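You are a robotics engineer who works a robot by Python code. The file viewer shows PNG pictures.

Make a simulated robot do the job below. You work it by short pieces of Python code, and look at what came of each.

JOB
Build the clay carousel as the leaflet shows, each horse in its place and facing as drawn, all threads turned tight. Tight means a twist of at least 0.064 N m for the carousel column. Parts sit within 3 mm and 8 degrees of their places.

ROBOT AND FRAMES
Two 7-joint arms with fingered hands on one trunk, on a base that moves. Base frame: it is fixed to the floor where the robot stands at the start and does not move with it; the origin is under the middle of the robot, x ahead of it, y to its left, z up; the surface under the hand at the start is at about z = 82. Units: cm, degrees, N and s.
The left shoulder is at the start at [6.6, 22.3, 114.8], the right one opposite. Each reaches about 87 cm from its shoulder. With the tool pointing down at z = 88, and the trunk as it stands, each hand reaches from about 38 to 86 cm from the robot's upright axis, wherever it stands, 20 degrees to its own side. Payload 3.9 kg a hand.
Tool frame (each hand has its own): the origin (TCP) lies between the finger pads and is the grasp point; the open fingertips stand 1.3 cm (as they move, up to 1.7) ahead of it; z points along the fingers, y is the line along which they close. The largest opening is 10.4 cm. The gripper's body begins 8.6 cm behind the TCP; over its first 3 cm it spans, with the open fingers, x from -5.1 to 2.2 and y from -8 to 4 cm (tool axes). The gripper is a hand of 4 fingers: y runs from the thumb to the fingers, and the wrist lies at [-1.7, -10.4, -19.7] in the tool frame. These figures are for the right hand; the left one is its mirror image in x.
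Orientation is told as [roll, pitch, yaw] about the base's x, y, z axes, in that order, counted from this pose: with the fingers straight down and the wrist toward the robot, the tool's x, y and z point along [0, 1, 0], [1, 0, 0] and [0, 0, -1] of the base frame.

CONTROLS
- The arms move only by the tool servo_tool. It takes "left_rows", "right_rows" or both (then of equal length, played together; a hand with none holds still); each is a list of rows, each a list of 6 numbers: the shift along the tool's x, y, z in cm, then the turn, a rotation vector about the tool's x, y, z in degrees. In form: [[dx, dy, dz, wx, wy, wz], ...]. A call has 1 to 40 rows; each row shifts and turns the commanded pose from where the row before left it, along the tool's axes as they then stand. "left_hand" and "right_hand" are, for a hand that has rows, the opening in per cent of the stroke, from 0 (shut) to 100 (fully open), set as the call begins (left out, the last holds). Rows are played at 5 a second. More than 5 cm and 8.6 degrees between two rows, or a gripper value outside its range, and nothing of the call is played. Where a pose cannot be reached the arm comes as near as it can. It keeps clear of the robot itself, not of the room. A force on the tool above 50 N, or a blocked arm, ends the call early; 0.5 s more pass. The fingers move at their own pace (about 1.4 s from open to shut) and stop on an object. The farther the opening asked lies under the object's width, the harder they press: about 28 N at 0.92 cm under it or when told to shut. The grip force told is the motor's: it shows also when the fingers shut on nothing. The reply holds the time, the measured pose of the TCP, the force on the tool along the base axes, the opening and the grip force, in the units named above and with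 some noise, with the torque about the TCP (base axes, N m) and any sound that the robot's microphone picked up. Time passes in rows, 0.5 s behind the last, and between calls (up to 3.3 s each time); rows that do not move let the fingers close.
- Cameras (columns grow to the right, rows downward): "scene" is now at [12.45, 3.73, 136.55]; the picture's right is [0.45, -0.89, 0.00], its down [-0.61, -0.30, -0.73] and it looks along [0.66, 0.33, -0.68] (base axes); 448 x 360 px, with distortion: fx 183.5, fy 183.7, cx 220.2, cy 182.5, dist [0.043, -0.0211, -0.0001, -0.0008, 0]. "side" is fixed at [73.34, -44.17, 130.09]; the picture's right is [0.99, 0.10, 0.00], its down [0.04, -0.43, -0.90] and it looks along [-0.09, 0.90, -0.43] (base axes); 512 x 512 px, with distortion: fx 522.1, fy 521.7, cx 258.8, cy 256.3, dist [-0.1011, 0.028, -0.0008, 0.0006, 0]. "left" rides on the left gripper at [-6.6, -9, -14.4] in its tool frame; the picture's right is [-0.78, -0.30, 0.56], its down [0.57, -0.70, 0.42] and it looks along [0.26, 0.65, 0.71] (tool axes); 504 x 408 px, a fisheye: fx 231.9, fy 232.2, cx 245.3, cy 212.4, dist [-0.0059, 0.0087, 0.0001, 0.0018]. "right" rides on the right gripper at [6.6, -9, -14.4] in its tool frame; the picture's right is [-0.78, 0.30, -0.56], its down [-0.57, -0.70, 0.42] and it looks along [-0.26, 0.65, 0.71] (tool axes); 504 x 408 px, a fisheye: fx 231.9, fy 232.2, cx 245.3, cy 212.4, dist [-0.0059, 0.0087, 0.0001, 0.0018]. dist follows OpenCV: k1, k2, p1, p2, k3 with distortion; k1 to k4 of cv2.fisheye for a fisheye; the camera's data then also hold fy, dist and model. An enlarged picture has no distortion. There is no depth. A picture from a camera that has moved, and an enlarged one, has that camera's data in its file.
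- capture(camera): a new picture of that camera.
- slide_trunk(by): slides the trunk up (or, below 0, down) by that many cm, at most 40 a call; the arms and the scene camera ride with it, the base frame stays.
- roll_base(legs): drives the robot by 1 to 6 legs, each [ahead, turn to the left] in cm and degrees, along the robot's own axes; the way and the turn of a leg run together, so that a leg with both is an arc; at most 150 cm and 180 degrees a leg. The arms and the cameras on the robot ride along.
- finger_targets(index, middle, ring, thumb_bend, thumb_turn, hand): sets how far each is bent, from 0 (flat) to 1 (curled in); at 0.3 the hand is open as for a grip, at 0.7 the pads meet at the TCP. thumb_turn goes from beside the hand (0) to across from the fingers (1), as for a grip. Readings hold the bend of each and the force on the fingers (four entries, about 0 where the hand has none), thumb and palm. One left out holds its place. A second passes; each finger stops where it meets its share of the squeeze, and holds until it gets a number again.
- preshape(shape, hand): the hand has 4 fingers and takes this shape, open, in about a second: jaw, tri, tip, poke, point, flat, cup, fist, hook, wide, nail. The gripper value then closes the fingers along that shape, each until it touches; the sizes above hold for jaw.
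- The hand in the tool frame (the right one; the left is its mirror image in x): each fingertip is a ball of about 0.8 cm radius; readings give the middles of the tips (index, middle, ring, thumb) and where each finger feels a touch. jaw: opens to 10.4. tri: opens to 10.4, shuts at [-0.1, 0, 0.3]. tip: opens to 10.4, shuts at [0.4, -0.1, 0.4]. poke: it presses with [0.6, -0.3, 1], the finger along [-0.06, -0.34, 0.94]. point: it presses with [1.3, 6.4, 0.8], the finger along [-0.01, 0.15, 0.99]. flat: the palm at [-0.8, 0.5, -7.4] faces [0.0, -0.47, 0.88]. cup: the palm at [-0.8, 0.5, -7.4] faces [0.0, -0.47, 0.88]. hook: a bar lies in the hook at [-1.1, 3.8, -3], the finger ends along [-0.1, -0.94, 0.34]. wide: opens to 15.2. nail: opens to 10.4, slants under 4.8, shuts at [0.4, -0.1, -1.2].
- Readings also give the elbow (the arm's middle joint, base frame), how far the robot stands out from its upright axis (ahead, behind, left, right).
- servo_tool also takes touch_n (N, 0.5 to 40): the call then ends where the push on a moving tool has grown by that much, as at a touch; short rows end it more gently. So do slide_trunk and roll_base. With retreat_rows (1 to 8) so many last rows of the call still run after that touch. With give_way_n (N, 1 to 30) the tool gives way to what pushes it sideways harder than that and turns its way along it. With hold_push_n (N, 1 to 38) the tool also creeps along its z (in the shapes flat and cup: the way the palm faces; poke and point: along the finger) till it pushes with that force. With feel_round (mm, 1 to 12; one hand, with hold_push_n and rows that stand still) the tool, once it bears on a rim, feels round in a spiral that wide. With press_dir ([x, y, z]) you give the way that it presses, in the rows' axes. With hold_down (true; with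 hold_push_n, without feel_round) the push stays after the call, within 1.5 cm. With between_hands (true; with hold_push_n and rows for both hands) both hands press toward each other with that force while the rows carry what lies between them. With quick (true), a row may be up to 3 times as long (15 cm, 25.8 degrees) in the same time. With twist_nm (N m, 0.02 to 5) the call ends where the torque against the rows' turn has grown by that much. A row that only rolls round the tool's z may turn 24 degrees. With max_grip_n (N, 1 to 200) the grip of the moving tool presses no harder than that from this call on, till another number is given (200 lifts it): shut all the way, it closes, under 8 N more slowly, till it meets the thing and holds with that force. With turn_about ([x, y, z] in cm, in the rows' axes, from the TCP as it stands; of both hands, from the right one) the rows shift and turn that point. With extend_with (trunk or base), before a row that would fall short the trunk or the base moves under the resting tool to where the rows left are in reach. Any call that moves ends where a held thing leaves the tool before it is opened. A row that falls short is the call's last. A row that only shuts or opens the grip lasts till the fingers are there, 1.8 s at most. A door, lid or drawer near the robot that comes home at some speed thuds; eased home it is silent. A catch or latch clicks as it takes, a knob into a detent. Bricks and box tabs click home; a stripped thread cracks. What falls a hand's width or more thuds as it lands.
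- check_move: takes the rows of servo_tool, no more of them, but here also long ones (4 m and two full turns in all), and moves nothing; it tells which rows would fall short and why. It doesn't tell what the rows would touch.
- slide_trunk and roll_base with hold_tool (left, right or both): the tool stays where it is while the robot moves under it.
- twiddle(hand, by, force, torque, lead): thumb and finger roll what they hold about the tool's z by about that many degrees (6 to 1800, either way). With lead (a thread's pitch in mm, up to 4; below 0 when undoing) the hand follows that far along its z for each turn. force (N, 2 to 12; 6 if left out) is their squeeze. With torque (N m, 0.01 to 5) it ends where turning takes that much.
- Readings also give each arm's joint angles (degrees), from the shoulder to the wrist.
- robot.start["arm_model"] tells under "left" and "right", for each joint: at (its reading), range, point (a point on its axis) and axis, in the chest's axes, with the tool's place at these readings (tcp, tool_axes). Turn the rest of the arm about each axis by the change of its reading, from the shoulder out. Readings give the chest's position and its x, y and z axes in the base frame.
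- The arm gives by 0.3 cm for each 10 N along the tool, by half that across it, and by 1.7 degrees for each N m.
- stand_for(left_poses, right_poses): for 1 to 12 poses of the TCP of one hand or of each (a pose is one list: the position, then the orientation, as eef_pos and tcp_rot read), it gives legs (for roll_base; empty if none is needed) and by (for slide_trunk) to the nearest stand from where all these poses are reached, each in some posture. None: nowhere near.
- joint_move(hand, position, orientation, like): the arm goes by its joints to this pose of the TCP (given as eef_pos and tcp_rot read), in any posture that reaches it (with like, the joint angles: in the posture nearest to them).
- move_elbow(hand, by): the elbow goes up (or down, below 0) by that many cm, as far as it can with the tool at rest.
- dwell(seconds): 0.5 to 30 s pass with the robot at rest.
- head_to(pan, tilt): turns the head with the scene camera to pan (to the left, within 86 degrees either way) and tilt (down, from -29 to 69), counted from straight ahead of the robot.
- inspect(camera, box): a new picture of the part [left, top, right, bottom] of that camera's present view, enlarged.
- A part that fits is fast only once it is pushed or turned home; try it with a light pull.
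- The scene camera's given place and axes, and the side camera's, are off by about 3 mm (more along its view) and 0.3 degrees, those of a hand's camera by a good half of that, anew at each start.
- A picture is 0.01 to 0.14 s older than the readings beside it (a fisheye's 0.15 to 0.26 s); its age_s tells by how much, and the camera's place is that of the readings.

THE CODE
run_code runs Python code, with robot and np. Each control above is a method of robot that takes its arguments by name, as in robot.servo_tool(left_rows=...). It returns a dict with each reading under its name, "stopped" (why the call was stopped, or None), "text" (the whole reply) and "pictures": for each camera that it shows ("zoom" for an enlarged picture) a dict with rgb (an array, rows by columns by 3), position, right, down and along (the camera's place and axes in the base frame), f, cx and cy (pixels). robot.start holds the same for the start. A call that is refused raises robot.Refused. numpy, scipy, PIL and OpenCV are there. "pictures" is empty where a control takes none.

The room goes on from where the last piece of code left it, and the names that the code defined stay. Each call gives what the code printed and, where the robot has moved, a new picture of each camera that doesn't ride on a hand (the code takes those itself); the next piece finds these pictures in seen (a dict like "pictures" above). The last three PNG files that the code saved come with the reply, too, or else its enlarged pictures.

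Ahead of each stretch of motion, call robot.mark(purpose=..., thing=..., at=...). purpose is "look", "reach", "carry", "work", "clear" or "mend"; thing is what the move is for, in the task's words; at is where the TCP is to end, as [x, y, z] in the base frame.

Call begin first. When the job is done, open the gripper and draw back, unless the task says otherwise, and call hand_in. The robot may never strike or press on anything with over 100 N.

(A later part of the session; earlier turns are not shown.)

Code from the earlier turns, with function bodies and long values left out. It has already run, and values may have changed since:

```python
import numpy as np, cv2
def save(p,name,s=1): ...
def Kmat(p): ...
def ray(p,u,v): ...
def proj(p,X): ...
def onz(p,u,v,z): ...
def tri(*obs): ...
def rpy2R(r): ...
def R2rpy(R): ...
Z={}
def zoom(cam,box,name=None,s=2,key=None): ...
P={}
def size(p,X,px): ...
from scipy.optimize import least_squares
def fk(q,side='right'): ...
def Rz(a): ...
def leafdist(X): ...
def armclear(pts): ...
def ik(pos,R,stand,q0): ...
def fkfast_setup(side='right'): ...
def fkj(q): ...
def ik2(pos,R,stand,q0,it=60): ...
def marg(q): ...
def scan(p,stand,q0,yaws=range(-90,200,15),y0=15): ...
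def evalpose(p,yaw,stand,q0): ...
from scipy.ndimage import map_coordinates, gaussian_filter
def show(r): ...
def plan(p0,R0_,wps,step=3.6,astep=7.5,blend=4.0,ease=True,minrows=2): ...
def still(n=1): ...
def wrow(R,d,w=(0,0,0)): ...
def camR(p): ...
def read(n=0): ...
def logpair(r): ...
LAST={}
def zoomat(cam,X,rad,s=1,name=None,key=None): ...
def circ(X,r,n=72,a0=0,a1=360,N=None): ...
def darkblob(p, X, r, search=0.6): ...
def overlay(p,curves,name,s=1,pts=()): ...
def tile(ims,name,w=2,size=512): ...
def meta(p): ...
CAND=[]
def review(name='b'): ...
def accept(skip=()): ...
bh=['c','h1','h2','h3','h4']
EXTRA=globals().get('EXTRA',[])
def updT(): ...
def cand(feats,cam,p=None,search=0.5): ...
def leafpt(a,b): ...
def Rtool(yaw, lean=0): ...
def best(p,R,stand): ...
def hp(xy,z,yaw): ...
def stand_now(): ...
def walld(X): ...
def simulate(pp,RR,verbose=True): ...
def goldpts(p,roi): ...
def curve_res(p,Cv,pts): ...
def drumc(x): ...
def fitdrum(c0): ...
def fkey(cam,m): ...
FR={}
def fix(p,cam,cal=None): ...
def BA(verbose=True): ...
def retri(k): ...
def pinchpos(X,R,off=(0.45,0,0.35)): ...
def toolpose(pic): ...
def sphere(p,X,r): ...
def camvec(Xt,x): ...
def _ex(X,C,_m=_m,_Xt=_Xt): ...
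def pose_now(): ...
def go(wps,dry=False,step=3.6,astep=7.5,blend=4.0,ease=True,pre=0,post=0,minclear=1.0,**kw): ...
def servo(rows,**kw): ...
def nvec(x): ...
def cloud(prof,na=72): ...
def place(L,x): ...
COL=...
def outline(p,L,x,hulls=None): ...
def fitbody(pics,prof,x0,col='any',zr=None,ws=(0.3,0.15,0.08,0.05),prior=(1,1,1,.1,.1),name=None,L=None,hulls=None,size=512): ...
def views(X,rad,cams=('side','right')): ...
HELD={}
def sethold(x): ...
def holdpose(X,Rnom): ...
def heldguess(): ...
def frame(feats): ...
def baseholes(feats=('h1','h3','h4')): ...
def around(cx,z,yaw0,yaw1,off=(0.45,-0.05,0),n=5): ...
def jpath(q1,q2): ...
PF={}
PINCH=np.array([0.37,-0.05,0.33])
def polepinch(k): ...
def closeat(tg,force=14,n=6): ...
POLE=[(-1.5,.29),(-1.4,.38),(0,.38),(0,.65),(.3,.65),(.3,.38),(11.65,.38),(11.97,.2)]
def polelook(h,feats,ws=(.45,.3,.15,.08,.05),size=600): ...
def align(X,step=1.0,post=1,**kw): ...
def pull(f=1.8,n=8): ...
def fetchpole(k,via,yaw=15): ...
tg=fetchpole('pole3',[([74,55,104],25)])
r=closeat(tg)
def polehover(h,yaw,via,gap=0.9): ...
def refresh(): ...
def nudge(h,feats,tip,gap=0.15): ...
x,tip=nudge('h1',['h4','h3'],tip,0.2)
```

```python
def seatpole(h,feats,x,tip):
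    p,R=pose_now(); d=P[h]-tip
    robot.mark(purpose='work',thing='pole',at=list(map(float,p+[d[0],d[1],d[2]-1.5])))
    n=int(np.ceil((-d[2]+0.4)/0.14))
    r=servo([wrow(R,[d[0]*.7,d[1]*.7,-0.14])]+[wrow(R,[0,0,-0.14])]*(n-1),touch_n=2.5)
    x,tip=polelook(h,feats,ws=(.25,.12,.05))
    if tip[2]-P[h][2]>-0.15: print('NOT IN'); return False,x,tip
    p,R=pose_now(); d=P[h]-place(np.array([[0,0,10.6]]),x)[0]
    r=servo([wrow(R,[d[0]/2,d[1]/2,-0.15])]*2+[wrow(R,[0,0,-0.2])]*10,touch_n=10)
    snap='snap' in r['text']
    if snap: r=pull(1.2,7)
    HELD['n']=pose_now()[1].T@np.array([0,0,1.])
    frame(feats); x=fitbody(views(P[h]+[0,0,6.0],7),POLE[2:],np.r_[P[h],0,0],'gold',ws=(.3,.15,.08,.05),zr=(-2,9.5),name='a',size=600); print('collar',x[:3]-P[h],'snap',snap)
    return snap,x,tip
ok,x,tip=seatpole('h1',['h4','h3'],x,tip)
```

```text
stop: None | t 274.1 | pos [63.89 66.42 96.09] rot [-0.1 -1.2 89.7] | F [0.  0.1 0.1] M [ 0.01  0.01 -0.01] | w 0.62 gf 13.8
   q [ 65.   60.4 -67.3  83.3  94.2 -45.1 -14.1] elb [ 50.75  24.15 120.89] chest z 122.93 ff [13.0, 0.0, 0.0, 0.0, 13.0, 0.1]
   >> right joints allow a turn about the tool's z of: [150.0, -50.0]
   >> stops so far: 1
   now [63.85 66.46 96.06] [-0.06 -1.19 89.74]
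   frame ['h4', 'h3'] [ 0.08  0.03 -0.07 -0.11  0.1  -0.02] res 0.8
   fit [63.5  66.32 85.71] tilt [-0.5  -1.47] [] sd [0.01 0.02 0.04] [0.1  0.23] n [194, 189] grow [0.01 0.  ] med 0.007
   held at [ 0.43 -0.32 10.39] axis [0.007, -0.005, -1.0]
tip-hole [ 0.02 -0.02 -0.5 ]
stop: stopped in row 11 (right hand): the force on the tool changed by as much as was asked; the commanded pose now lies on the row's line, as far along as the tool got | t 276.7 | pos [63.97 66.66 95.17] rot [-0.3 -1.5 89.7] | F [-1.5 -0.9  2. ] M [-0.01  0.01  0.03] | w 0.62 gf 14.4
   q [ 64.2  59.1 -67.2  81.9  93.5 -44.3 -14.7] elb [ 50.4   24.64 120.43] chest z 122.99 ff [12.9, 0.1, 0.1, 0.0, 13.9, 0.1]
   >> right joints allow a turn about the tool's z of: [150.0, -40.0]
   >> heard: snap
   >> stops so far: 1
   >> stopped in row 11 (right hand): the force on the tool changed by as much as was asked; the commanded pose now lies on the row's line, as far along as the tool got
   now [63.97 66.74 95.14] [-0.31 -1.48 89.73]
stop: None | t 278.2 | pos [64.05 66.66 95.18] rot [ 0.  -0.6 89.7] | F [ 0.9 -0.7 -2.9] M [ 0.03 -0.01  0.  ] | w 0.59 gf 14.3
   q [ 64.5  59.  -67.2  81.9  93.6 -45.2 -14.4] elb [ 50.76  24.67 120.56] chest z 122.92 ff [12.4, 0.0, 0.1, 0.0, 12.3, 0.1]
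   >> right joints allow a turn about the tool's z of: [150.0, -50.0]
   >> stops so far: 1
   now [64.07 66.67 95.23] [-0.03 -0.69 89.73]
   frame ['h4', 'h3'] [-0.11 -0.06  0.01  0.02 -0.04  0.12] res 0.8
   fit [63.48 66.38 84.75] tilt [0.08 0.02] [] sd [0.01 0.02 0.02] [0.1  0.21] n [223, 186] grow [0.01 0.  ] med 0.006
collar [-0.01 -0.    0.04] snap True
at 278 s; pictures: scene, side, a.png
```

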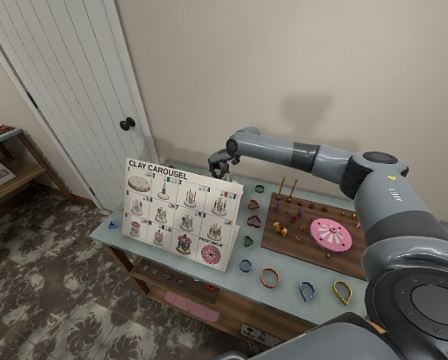

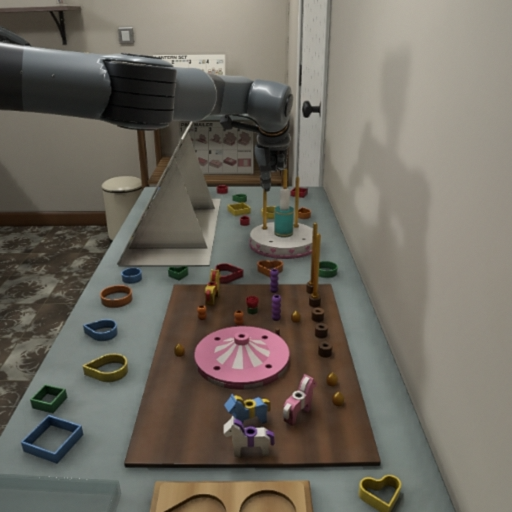

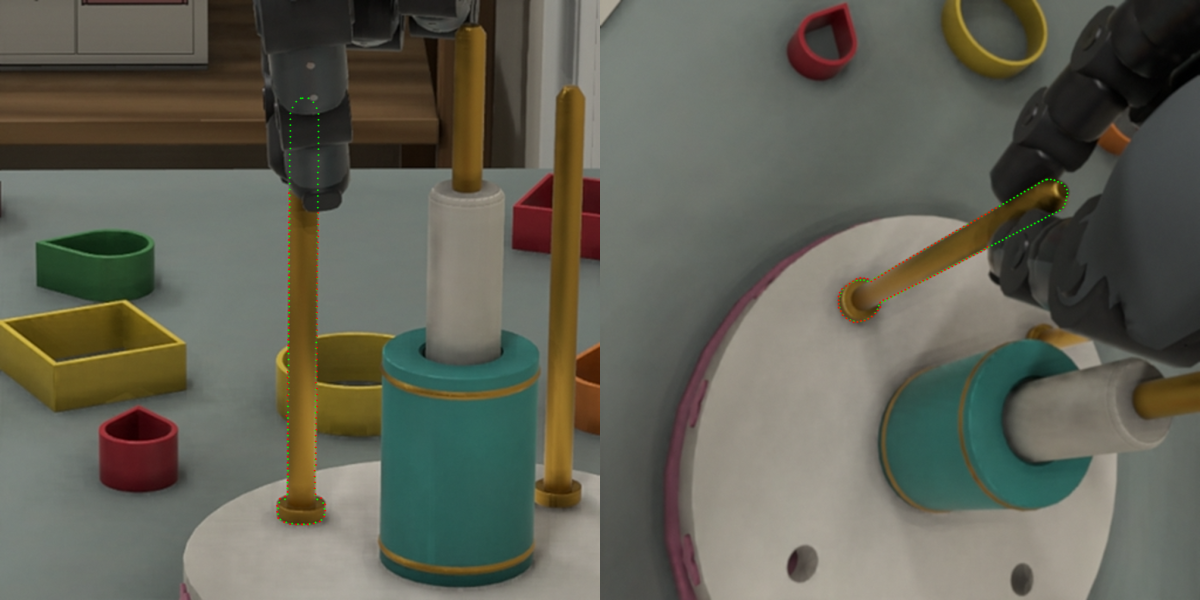

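```python
p,R=pose_now(); t=LAST['r']['right_touch']; pin1=p+R@((np.array(t[0])+np.array(t[3]))/2); print(pin1)
GRIPS=[('h1',pin1[:2].copy()),('h2',np.array([70.6,68.28]))]
EXTRA.append(lambda X,C:np.concatenate([(X[f][:2]-v)/0.08 for f,v in GRIPS]))
BA(); refresh(); print([P[f] for f in bh])
def fetchpole(k,via,yaw=15):
    p,R=pose_now(); Rg=Rtool(yaw); tg=pinchpos(polepinch(k),Rg,PINCH)
    robot.mark(purpose='reach',thing='pole',at=list(map(float,tg)))
    r=go([(p+[0,0,7.5],R)]+via+[(tg+[0,0,5],Rg),(tg+[0,0,-0.1],Rg)],pre=2,step=3.4,blend=2.0,post=1,right_hand=25)
    frame(['roof_h2','roof_h3','purpleB','purpleA','pink']); p,R=pose_now(); print('left',tg-p)
    tips=[p+R@np.array(t) for t in r['right_fingertips']]
    ims=[overlay(v,[circ(polepinch(k)+[0,0,1.1],.38,16),sphere(v,tips[0],.75),sphere(v,tips[3],.88)],None) for v in views(tg,3,('side','right'))]; tile(ims,'a',size=600)
    return tg
tg=fetchpole('pole2',[([68,52,104],55)])
```

```text
[63.59 66.46 94.98]
side [-0.15 -0.02  0.44  0.07  0.16 -0.05] +- [0.1  0.11 0.12 0.05 0.05 0.06]
scene [ 0.3  -0.07 -0.73 -0.02  0.07 -0.1 ] +- [0.08 0.11 0.1  0.07 0.06 0.06]
right [ 0.09 -0.04 -0.54  0.03  0.01 -0.11] +- [0.05 0.04 0.08 0.07 0.08 0.06]
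rms 0.007 worst [('h4_0', 'scene', 0.026), ('h1_0', 'scene', 0.021), ('h3_0', 'scene', 0.018), ('orangeB', 'scene', 0.016)]
   fit [75.11 36.45 84.46] tilt [-0.02 -0.08] [] sd [0.05 0.03 0.03] [0.27 0.16] n [34, 270] grow [-0.01  0.  ] med 0.004
   fit [74.58 41.2  84.48] tilt [-0.16 -0.13] [] sd [0.05 0.03 0.03] [0.27 0.18] n [41, 265] grow [0.01 0.  ] med 0.005
[array([68.06, 63.84, 84.67]), array([63.54, 66.39, 84.67]), array([70.6 , 68.36, 84.68]), array([72.59, 61.28, 84.67]), array([65.52, 59.32, 84.67])]
   sim: leaflet arm 9.9 cam 6.4 wall 6.3 margin 31 [ 49. 100. -75. 108.  51. -42.  77.] elb [ 45.   7. 128.]
stop: None | t 283.3 | pos [75.56 35.99 95.28] rot [ 0.4 -0.3 15.3] | F [-0.2  0.4  0.1] M [-0.02  0.01 -0.01] | w 2.6 gf 0.1
   q [ 42.8  99.1 -69.2 107.7  50.4 -41.9  76.7] elb [ 45.09   6.25 127.88] chest z 123.21 ff [0.0, 0.1, 0.0, 0.1, 0.0, 0.0]
   >> right joints allow a turn about the tool's z of: [150.0, -20.0]
   >> stops so far: 1
   now [75.5  35.97 95.35] [ 0.31 -0.26 15.26]
   frame ['roof_h2', 'roof_h3', 'purpleB', 'purpleA', 'pink'] [-0.08 -0.02 -0.01  0.02 -0.11 -0.03] res 0.8
left [-0.17  0.06  0.04]
at 283 s; pictures: scene, side, a.png
```

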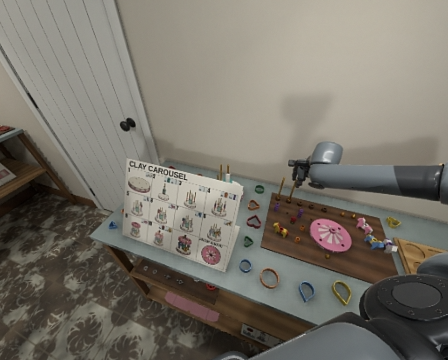

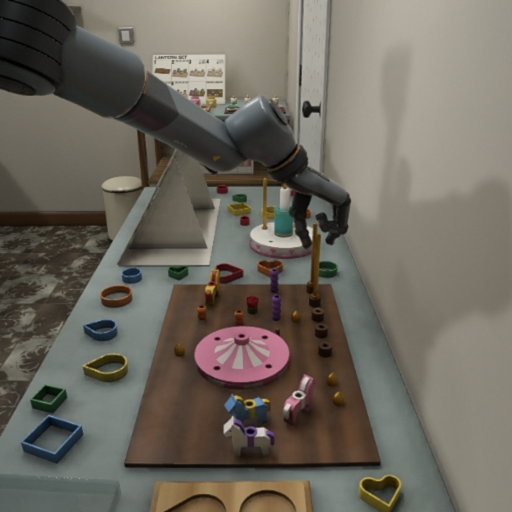

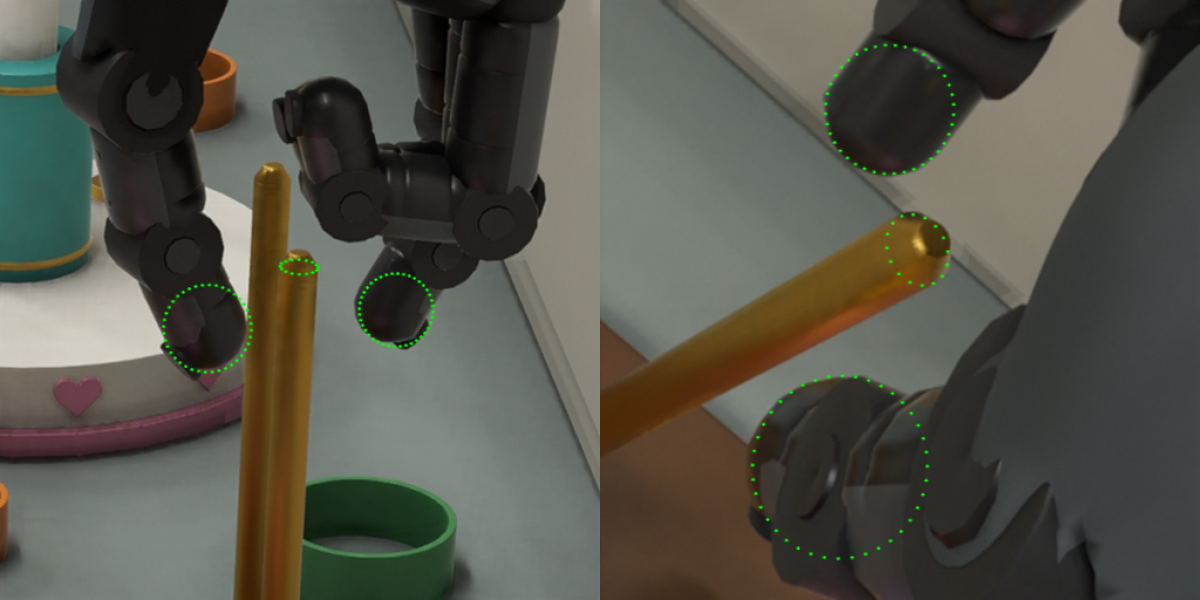

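```python
r=closeat(tg); assert r['right_touch'][0] and r['right_touch'][3]
polehover('h3',35,[([71.3,37,102],20),([71.3,48,102],30)])
x,tip=polelook('h3',['h4','h3'])
x,tip=nudge('h3',['h4'],tip,0.15)
```

```text
stop: None | t 285.2 | pos [75.27 36.09 95.4 ] rot [ 0.4 -0.3 15.3] | F [-0.2 -0.4 -0.3] M [-0.01  0.01  0.  ] | w 0.0 gf 8.5
   q [ 42.8  99.1 -69.1 108.   50.4 -42.1  76.8] elb [ 44.83   6.44 128.21] chest z 123.21 ff [0.0, 0.0, 0.0, 0.0, 0.0, 0.1]
   >> right joints allow a turn about the tool's z of: [150.0, -20.0]
   >> stops so far: 1
   now [75.21 36.11 95.43] [ 0.38 -0.33 15.3 ]
Traceback (most recent call last):
  File "code69", line 1, in <module>
    r=closeat(tg); assert r['right_touch'][0] and r['right_touch'][3]
  File "code55", line 2, in closeat
    p,R=pose_now(); r=servo([wrow(R,tg-p)]+still(n),right_hand=0,max_grip_n=force); print('   tips',r['right_fingertips'],r['right_touch']); return r
                                                                                                                          ~^^^^^^^^^^^^^^^
KeyError: 'right_touch'
at 285 s; pictures: scene, side
```

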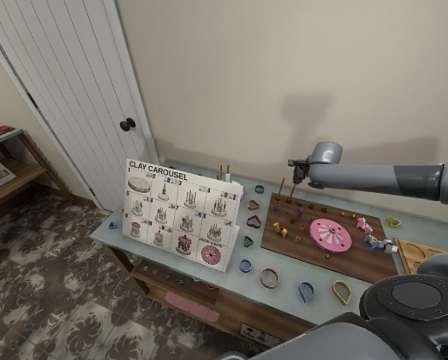

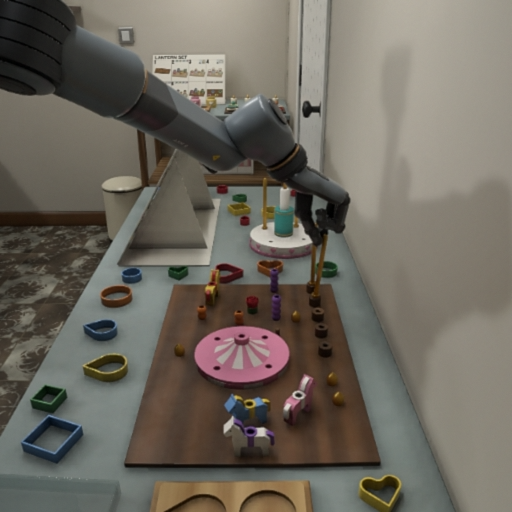

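```python
print(LAST['r']['right_fingertips'])
v=views(polepinch('pole2')-[0,0,4.5],7.5,('side','scene','right')); tile([q['rgb'] for q in v],'a',w=3,size=520)
v2=views(polepinch('pole2'),3,('side','scene','right')); tile([q['rgb'] for q in v2],'b',w=3,size=520)
```

```text
[[0.71, -0.13, 0.16], [-1.12, -0.36, -5.2], [-3.03, -0.68, -6.0], [-0.27, -0.4, 0.06]]
at 285 s; pictures: a.png, b.png
```

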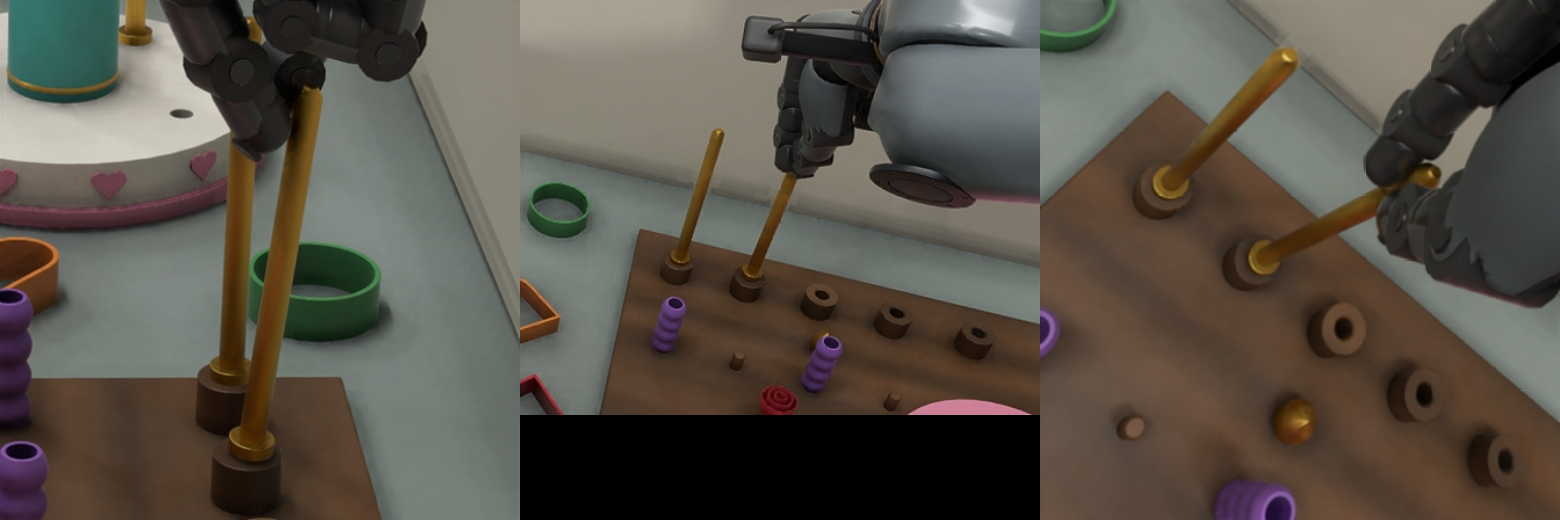

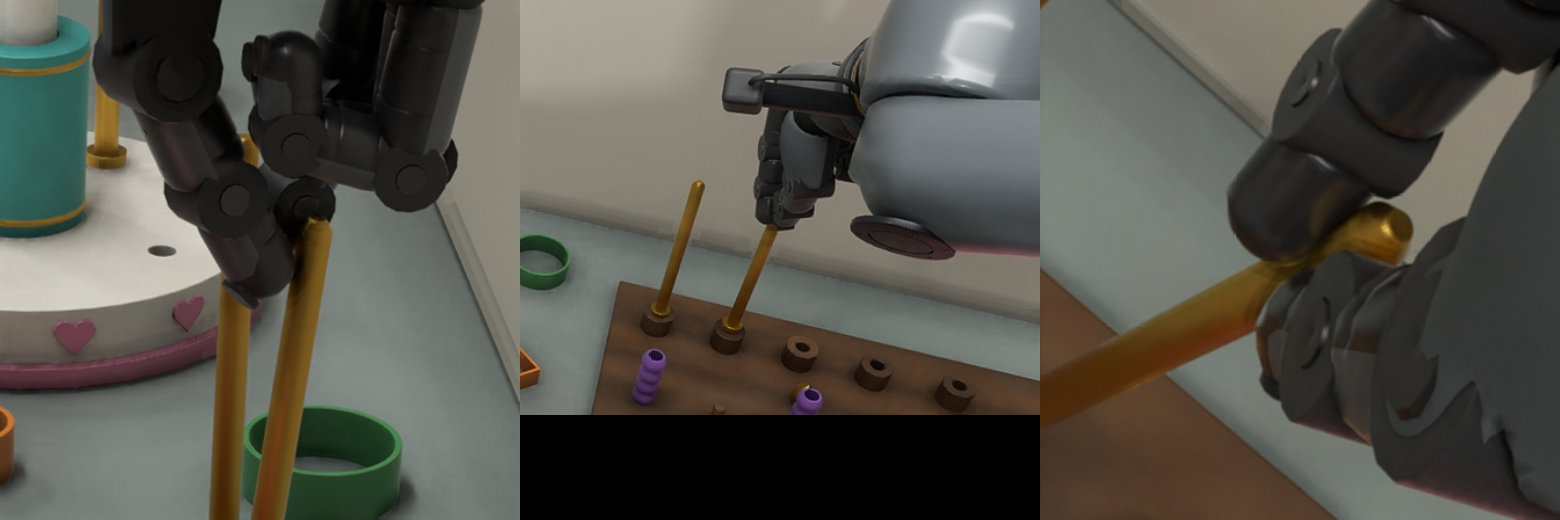

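```python
robot.mark(purpose='mend',thing='pole',at=[75.9,35.7,95.3])
p,R=pose_now()
r=servo([[-0.15,0.1,0,0,0,0]]+still(3),right_hand=27)
frame(['roof_h2','roof_h3','purpleB','purpleA','pink'])
x0=PF['pole2'].copy(); x0[3:5]=np.radians([3.5,-1.5])
xp=fitbody(views(polepinch('pole2')-[0,0,4.5],7.5,('side','scene','right')),POLE[2:],x0,'gold',ws=(.35,.2,.1,.05),prior=(.15,.15,.1,.1,.1),name='a',size=520)
print(place(np.array([[0,0,10.6]]),xp)[0],r['right_fingertips'])
```

```text
stop: None | t 286.2 | pos [75.35 36.1  95.4 ] rot [ 0.4 -0.3 15.3] | F [-0.2  0.   0.4] M [ 0.01 -0.01 -0.02] | w 2.41 gf 0.1
   q [ 42.8  99.2 -69.2 107.8  50.5 -42.   76.6] elb [ 44.83   6.44 128.21] chest z 123.21 ff [0.0, 0.1, 0.0, 0.1, 0.0, 0.0]
   >> right joints allow a turn about the tool's z of: [150.0, -20.0]
   >> stops so far: 1
   now [75.37 36.04 95.45] [ 0.33 -0.25 15.26]
   frame ['roof_h2', 'roof_h3', 'purpleB', 'purpleA', 'pink'] [-0.05 -0.01  0.01  0.02 -0.04  0.04] res 5.8
   fit [75.1  36.41 84.89] tilt [-0.02  0.13] [] sd [0.01 0.01 0.02] [0.09 0.07] n [202, 202, 355] grow [ 0.02  0.04 -0.  ] med 0.006
[75.1  36.43 95.49] [[0.87, 1.93, 0.48], [-1.11, -0.44, -4.58], [-3.07, -0.72, -5.35], [0.05, -2.18, 0.34]]
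at 287 s; pictures: scene, side, a.png
```

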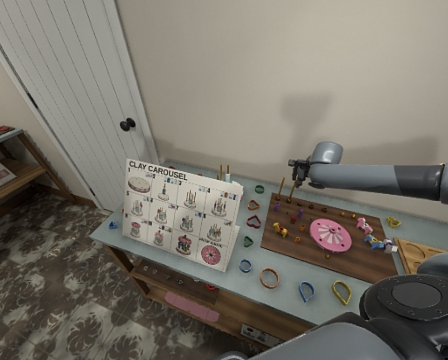

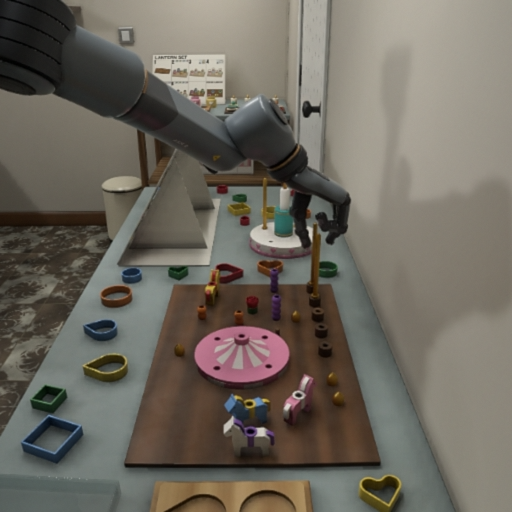

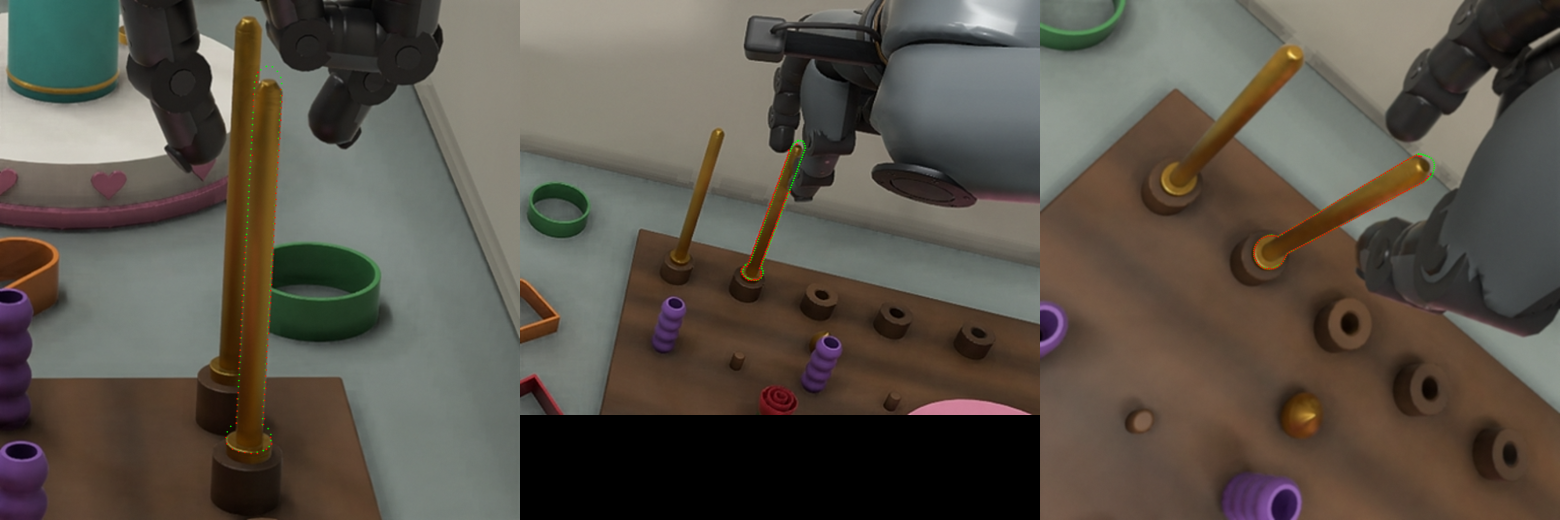

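```python
PINCHP=np.array([0.5,-0.15,0.33])
def closeat(tg,force=7,n=6,pre=2):
    p,R=pose_now(); d=tg-p
    if np.linalg.norm(d)>0.07: servo([wrow(R,d)])
    r=servo(still(n),right_hand=0,max_grip_n=force); print('   tips',r['right_fingertips'],r.get('right_touch')); return r
p,R=pose_now(); tg=pinchpos(polepinch('pole2'),R,PINCHP); print(tg-p)
r=closeat(tg)
tile([q['rgb'] for q in views(polepinch('pole2'),3,('side','right'))],'a',size=450)
```

```text
[ 0.01 -0.06 -0.06]
stop: None | t 286.8 | pos [75.35 36.1  95.4 ] rot [ 0.4 -0.3 15.3] | F [-0.3  1.2 -0.3] M [ 0.   -0.01  0.01] | w 2.57 gf 0.2
   q [ 42.8  99.2 -69.2 107.9  50.5 -42.   76.6] elb [ 44.83   6.44 128.21] chest z 123.21 ff [0.0, 0.1, 0.0, 0.1, 0.1, 0.0]
   >> right joints allow a turn about the tool's z of: [150.0, -20.0]
   >> stops so far: 1
   now [75.37 36.05 95.45] [ 0.33 -0.25 15.26]
stop: None | t 289.0 | pos [75.32 36.06 95.36] rot [ 0.4 -0.3 15.3] | F [-0.3  0.5  0.1] M [-0.01  0.01 -0.04] | w 0.14 gf 7.0
   q [ 42.7  99.3 -69.2 107.9  50.4 -41.9  76.7] elb [ 45.     6.07 128.19] chest z 123.21 ff [6.9, 0.0, 0.2, 0.0, 6.9, 0.1]
   >> right joints allow a turn about the tool's z of: [150.0, -20.0]
   >> stops so far: 1
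   now [75.34 36.01 95.41] [ 0.34 -0.26 15.26]
   tips [[0.77, 0.62, 0.4], [-1.12, -0.34, -5.62], [-3.02, -0.62, -6.25], [-0.09, -1.29, 0.38]] [[0.53, 0.15, 0.39], None, None, [0.07, -0.58, 0.35]]
at 289 s; pictures: scene, side, a.png
```

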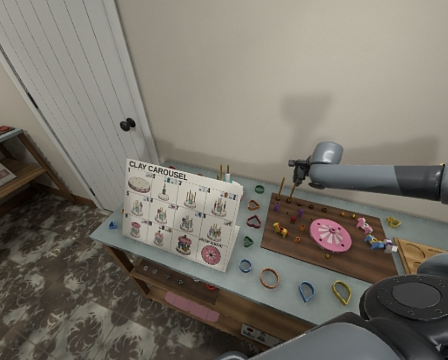

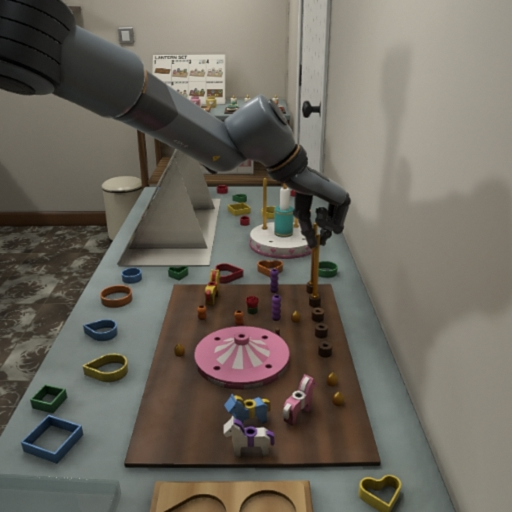

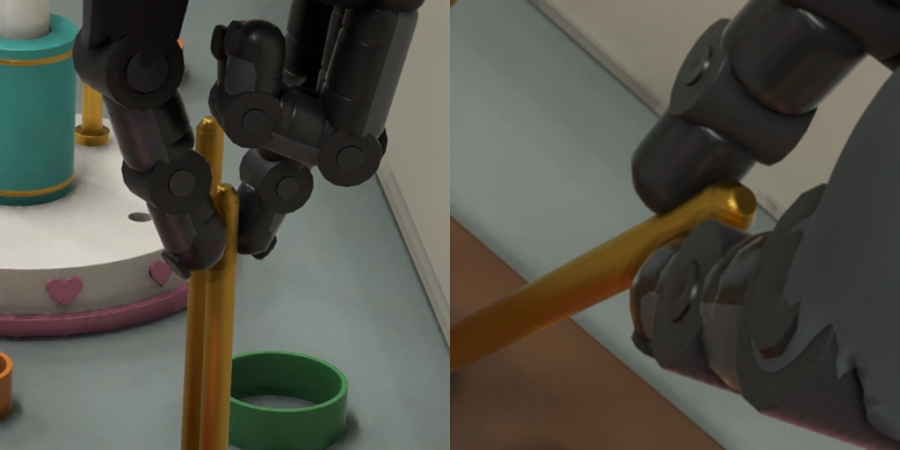

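```python
def polehover(h,yaw,via,gap=0.9):
    p,R=pose_now(); HELD['t']=np.array([0.35,-0.28,10.65]); HELD['n']=np.array([0,0.005,-1.])
    robot.mark(purpose='carry',thing='pole',at=list(map(float,holdpose(P[h],Rtool(yaw))[0])))
    tp,Rt=holdpose(P[h]+[0,0,1.5+gap],Rtool(yaw))
    p0=p+[0,0,2.2]
    rows1,_,_=plan(p,R,[(p0,R)],step=0.9,ease=False)
    rows2,pp,RR=plan(p0,R,[(p+[0,0,5],R)]+via+[(tp+[0,0,3],Rt),(tp,Rt)],step=3.2,blend=2.0)
    rows=rows1+rows2+still(2); t=robot.check_move(right_rows=rows)['text']; assert 'every row is in reach' in t,t
    assert simulate(pp,RR)>1
    r=servo(rows); print('   tips',r['right_fingertips'],r.get('right_touch'))
polehover('h3',35,[([71.3,37,102],20),([71.3,48,102],30)])
x,tip=polelook('h3',['h4','h3'])
```

```text
sim: leaflet arm 11.5 cam 11.1 wall 5.5 margin 26 [ 61.  63. -68.  86.  54. -55.  56.] elb [ 51.  22. 121.]
stop: None | t 292.7 | pos [72.79 61.15 97.61] rot [-0.1 -0.4 34.8] | F [ 0.6 -0.6 -0.1] M [-0.01  0.01 -0.02] | w 0.19 gf 7.2
   q [ 63.6  64.4 -71.4  86.3  54.9 -53.4  57.8] elb [ 50.72  22.05 121.54] chest z 123.05 ff [7.2, 0.0, 0.0, 0.0, 7.2, 0.0]
   >> right joints allow a turn about the tool's z of: [90.0, -70.0]
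   >> stops so far: 1
   now [72.85 61.12 97.66] [-0.1  -0.35 34.82]
   tips [[0.77, 0.62, 0.4], [-1.06, -0.14, -5.68], [-3.07, -0.46, -6.44], [-0.09, -1.29, 0.38]] [[0.49, 0.12, 0.41], None, None, [0.16, -0.64, 0.26]]
   frame ['h4'] [-0.06  0.02 -0.04 -0.04 -0.06  0.01] res 0.2
   fit [72.24 60.76 86.84] tilt [0.98 2.65] [] sd [0.01 0.01 0.03] [0.1  0.12] n [226, 193] grow [0.01 0.  ] med 0.009
   held at [ 0.05 -0.72 10.82] axis [0.027, 0.045, -0.999]
tip-hole [-0.38 -0.6   0.67]
at 293 s; pictures: scene, side, a.png
```

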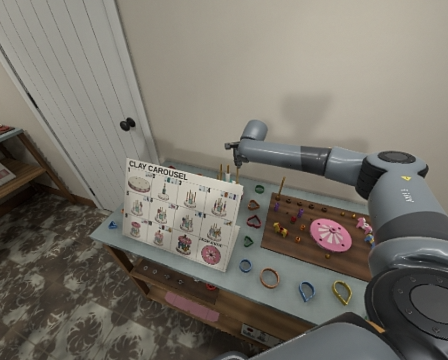

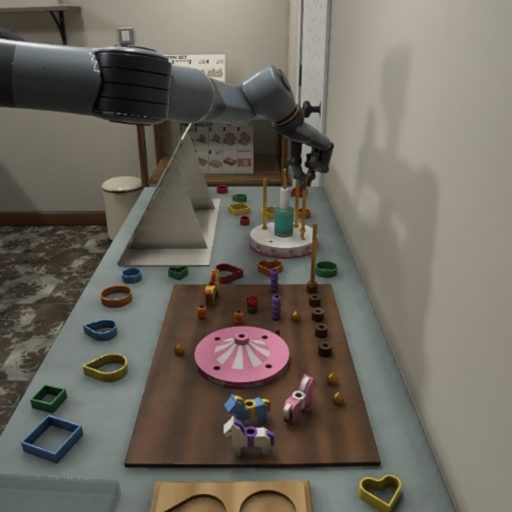

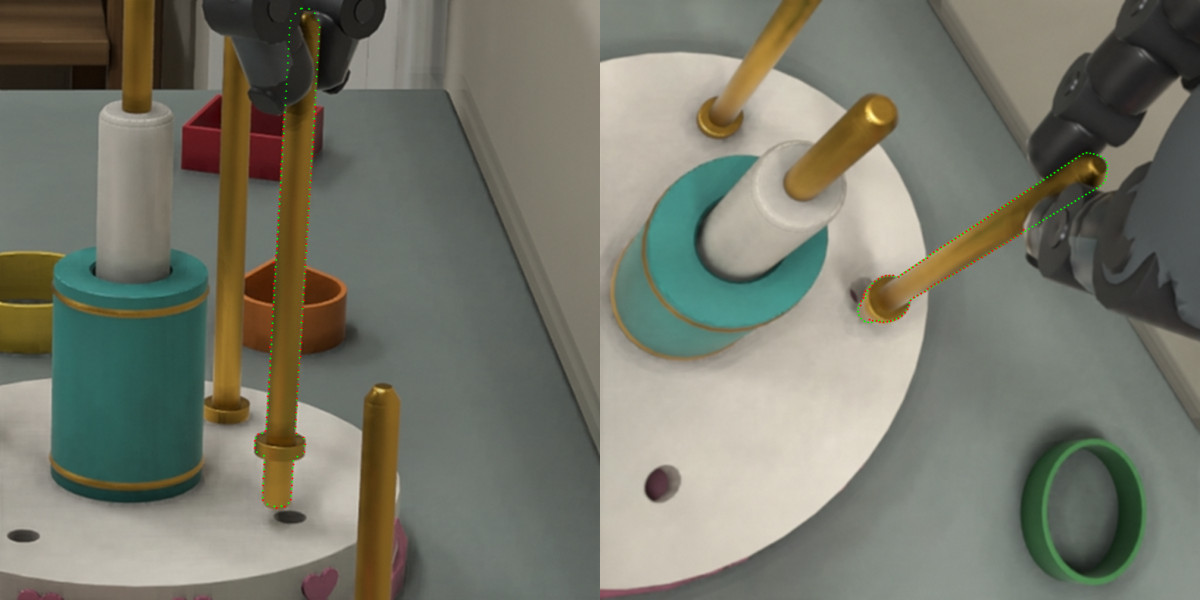

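```python
open('/workdir/h9.py','w').write('''
def edges(p,L,x,col,w,zr=None,hulls=None):
    if 'lab' not in p:
        p['lab']=gaussian_filter(cv2.cvtColor(p['rgb'],cv2.COLOR_RGB2LAB).astype(float),(0.8,0.8,0))*[1,1.5,1.5]; p['hsv']=cv2.cvtColor(p['rgb'],cv2.COLOR_RGB2HSV).astype(int)
    lab,hsv=p['lab'],p['hsv']; c,nn,Lp=outline(p,L,x,hulls)
    if len(c)<3: return None
    W=place(Lp,x); sc=((W-p['position'])@p['along'])/p['f']
    wp=max(2.5,w/sc.mean()); ts=np.arange(-wp-1,wp+1.01,0.25); Q=c[:,None]+nn[:,None]*ts[None,:,None]
    pr=np.stack([map_coordinates(lab[...,k],[Q[...,1],Q[...,0]],order=1,mode='nearest') for k in range(3)],2)
    g=np.linalg.norm(pr[:,8:]-pr[:,:-8],axis=2); tm=ts[4:-4]
    get=lambda Q:hsv[np.clip(Q[...,1],0,hsv.shape[0]-1),np.clip(Q[...,0],0,hsv.shape[1]-1)]
    hi=get(np.round(c[:,None]+nn[:,None]*(tm[None,:,None]-2.5)).astype(int)); ho=get(np.round(c[:,None]+nn[:,None]*(tm[None,:,None]+2.5)).astype(int))
    gs=g*COL[col](hi[...,0],hi[...,1],hi[...,2])*np.exp(-.5*(tm/(1.2*wp))**2); k=gs.argmax(1); ii=np.arange(len(c))
    ok=(gs[ii,k]>7)&(k>0)&(k<len(tm)-1)&~((ho[...,1]<60)&(ho[...,2]<62))[ii,k]
    if zr is not None: ok&=(Lp[:,2]>=zr[0])&(Lp[:,2]<=zr[1])
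    if ok.sum()<3: return None
    return W[ok],nn[ok],tm[k][ok],sc[ok],proj(p,W[ok])
def frame2(bodies,centre,rad=9,ws=(.3,.15,.06),name=None):
    q=zoomat('right',centre,rad); key=fkey('right',q); x=FR.get(key,np.zeros(6)).copy(); Ls=[cloud(b[0]) for b in bodies]
    for w in ws:
        FR[key]=x; p=fix(q,'right'); E=[edges(p,L,b[1],b[2],w,b[3]) for L,b in zip(Ls,bodies)]; E=[e for e in E if e is not None]
        def res(y):
            FR[key]=y; p=fix(q,'right')
            return np.concatenate([(((proj(p,W)-uv0)*nn).sum(1)-t)*sc/0.02 for W,nn,t,sc,uv0 in E]+[3*y/np.array([.08]*3+[.1]*3)])
        s=least_squares(res,x,loss='cauchy',f_scale=max(1,w/0.08)); x=s.x
    FR[key]=x; print('   frame2',x,'n',[len(e[0]) for e in E],'med',np.round(np.median(np.abs(s.fun))*.02,3))
    if name:
        p=fix(q,'right'); im=cv2.resize(p['rgb'],None,fx=2,fy=2,interpolation=cv2.INTER_CUBIC)
        for L,b in zip(Ls,bodies):
            for u,v in outline(p,L,b[1])[0][::2]: cv2.circle(im,(int((u*2+.5)*16),int((v*2+.5)*16)),16,(0,255,0),-1,cv2.LINE_AA,4)
        save(im,name+'.png')
''')
exec(open('/workdir/h9.py').read())
SEATED=['h2','h1']
BASEP=[(-0.02,7.5),(0,7.5)]
def landmarks(zr=(-1,12.5)): return [(POLE[2:],np.r_[P[h],0,0],'gold',zr) for h in SEATED]+[(BASEP,np.r_[P['c'],0,0],'white',None),([(10.5,.38),(14.7,.38),(14.9,.24)],np.r_[P['c'],0,0],'gold',(11,15))]
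frame2(landmarks(),P['c']+[0,0,5],10,name='b')
def polelook(h,feats=None,ws=(.45,.3,.15,.08,.05),size=600):
    frame2(landmarks(),P['c']+[0,0,5],10)
    x=fitbody(views(P[h]+[0,0,6.0],7),POLE,heldguess(),'gold',ws=ws,zr=(-2,9.5),name='a',size=size); sethold(x)
    tip=place(np.array([[0,0,-1.5]]),x)[0]; print('tip-hole',tip-P[h]); return x,tip
x,tip=polelook('h3')
r=align(P['h3']+[0,0,1.5+0.25],post=2)
x,tip=polelook('h3')
```

```text
frame2 [-0.1   0.07 -0.03 -0.01  0.04 -0.05] n [191, 177, 245, 82] med 0.014
   frame2 [-0.1   0.07 -0.03 -0.01  0.04 -0.06] n [191, 180, 245, 82] med 0.013
   fit [72.24 60.72 86.82] tilt [0.98 2.71] [] sd [0.01 0.01 0.04] [0.1  0.13] n [232, 192] grow [0.01 0.  ] med 0.009
   held at [ 0.05 -0.74 10.81] axis [0.026, 0.047, -0.999]
tip-hole [-0.38 -0.63  0.65]
stop: None | t 293.8 | pos [73.07 61.17 97.14] rot [ 1.3 -2.2 34.9] | F [ 0.6 -0.3  0.7] M [-0.03 -0.02  0.  ] | w 0.13 gf 6.6
   q [ 61.8  65.1 -70.9  87.   52.2 -50.4  60. ] elb [ 50.63  20.91 121.  ] chest z 123.05 ff [7.4, 0.0, 0.0, 0.0, 7.4, 0.0]
   >> right joints allow a turn about the tool's z of: [90.0, -80.0]
   >> stops so far: 1
   now [73.11 61.14 97.12] [ 1.26 -2.25 34.89]
   frame2 [-0.03 -0.02 -0.18  0.08  0.17  0.12] n [192, 187, 289, 83] med 0.015
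   fit [72.65 61.39 86.41] tilt [-0.27 -0.53] [] sd [0.01 0.01 0.03] [0.1  0.12] n [223, 198] grow [ 0.01 -0.  ] med 0.009
   held at [ 0.23 -0.64 10.8 ] axis [0.017, 0.033, -0.999]
tip-hole [0.07 0.12 0.24]
at 294 s; pictures: scene, side, b.png, a.png
```

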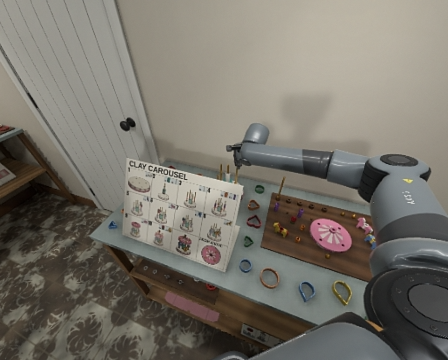

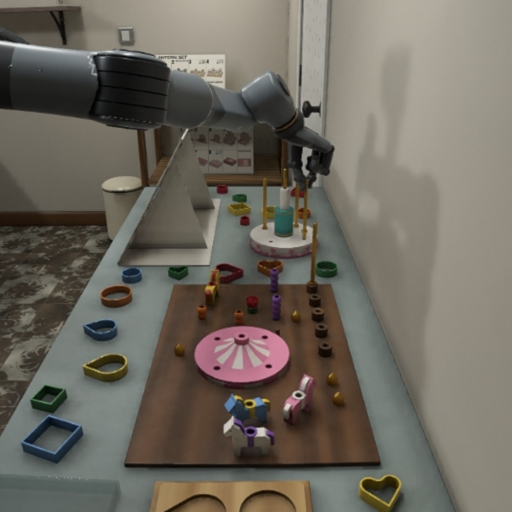

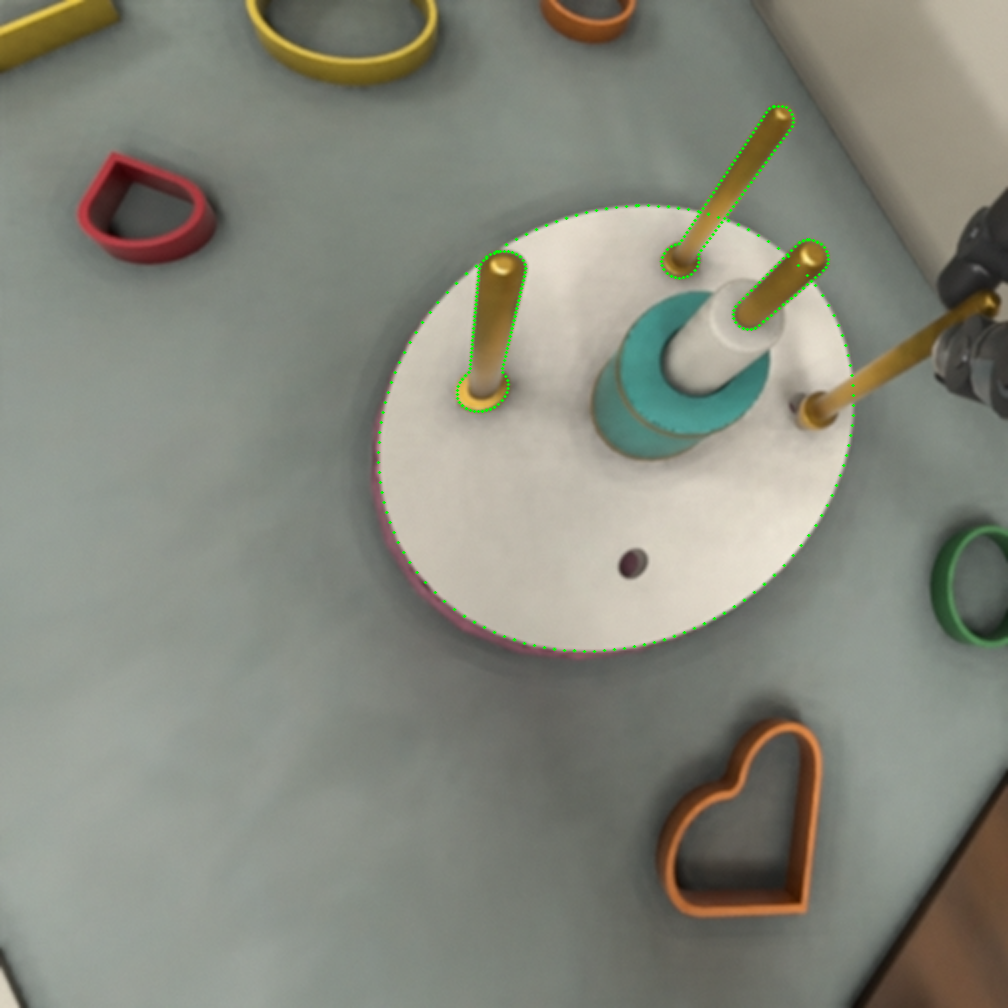

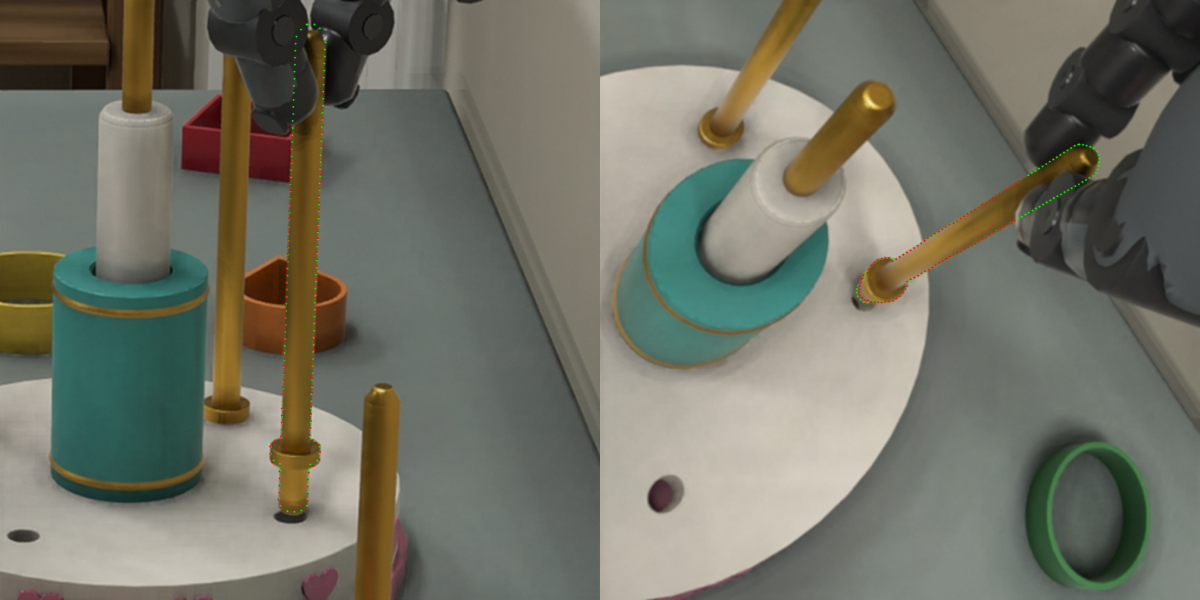

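```python
def seatpole(h,x,tip):
    p,R=pose_now(); d=P[h]-tip
    robot.mark(purpose='work',thing='pole',at=list(map(float,p+[d[0],d[1],d[2]-1.5])))
    n=int(np.ceil((-d[2]+0.4)/0.14))
    r=servo([wrow(R,[d[0]*.7,d[1]*.7,-0.14])]+[wrow(R,[0,0,-0.14])]*(n-1),touch_n=2.5)
    x,tip=polelook(h,ws=(.25,.12,.05))
    if tip[2]-P[h][2]>-0.15: print('NOT IN'); return False,x,tip
    p,R=pose_now(); d=P[h]-place(np.array([[0,0,10.6]]),x)[0]
    r=servo([wrow(R,[d[0]/2,d[1]/2,-0.15])]*2+[wrow(R,[0,0,-0.2])]*10,touch_n=9,right_hand=0,max_grip_n=11)
    snap='snap' in r['text']
    if snap: r=pull(1.2,7)
    frame2(landmarks(),P['c']+[0,0,5],10); x=fitbody(views(P[h]+[0,0,6.0],7),POLE[2:],np.r_[P[h],0,0],'gold',ws=(.2,.12,.05),zr=(-2,9.5),name='a',size=600); print('collar',x[:3]-P[h],'snap',snap)
    return snap,x,tip
x,tip=nudge('h3',None,tip,0.15)
if np.hypot(*(tip-P['h3'])[:2])<0.09: ok,x,tip=seatpole('h3',x,tip)
```

```text
stop: None | t 294.5 | pos [73.12 61.14 97.07] rot [ 1.3 -2.4 34.9] | F [-0.4  0.5  1.3] M [-0.05 -0.01 -0.03] | w 0.22 gf 7.1
   q [ 61.7  65.1 -70.9  87.   52.2 -50.3  59.9] elb [ 50.63  20.91 121.  ] chest z 123.05 ff [7.3, 0.0, 0.0, 0.0, 7.2, 0.0]
   >> right joints allow a turn about the tool's z of: [90.0, -80.0]
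   >> stops so far: 1
   now [73.14 61.1  97.09] [ 1.32 -2.35 34.92]
   frame2 [-0.12  0.   -0.01 -0.01  0.24  0.05] n [195, 193, 291, 83] med 0.013
   fit [72.65 61.57 86.27] tilt [ 0.1  -1.56] [] sd [0.01 0.01 0.03] [0.1  0.12] n [221, 195] grow [ 0.01 -0.  ] med 0.008
   held at [ 0.43 -0.57 10.81] axis [-0.002, 0.028, -1.0]
tip-hole [0.06 0.32 0.09]
at 295 s; pictures: scene, side, a.png
```

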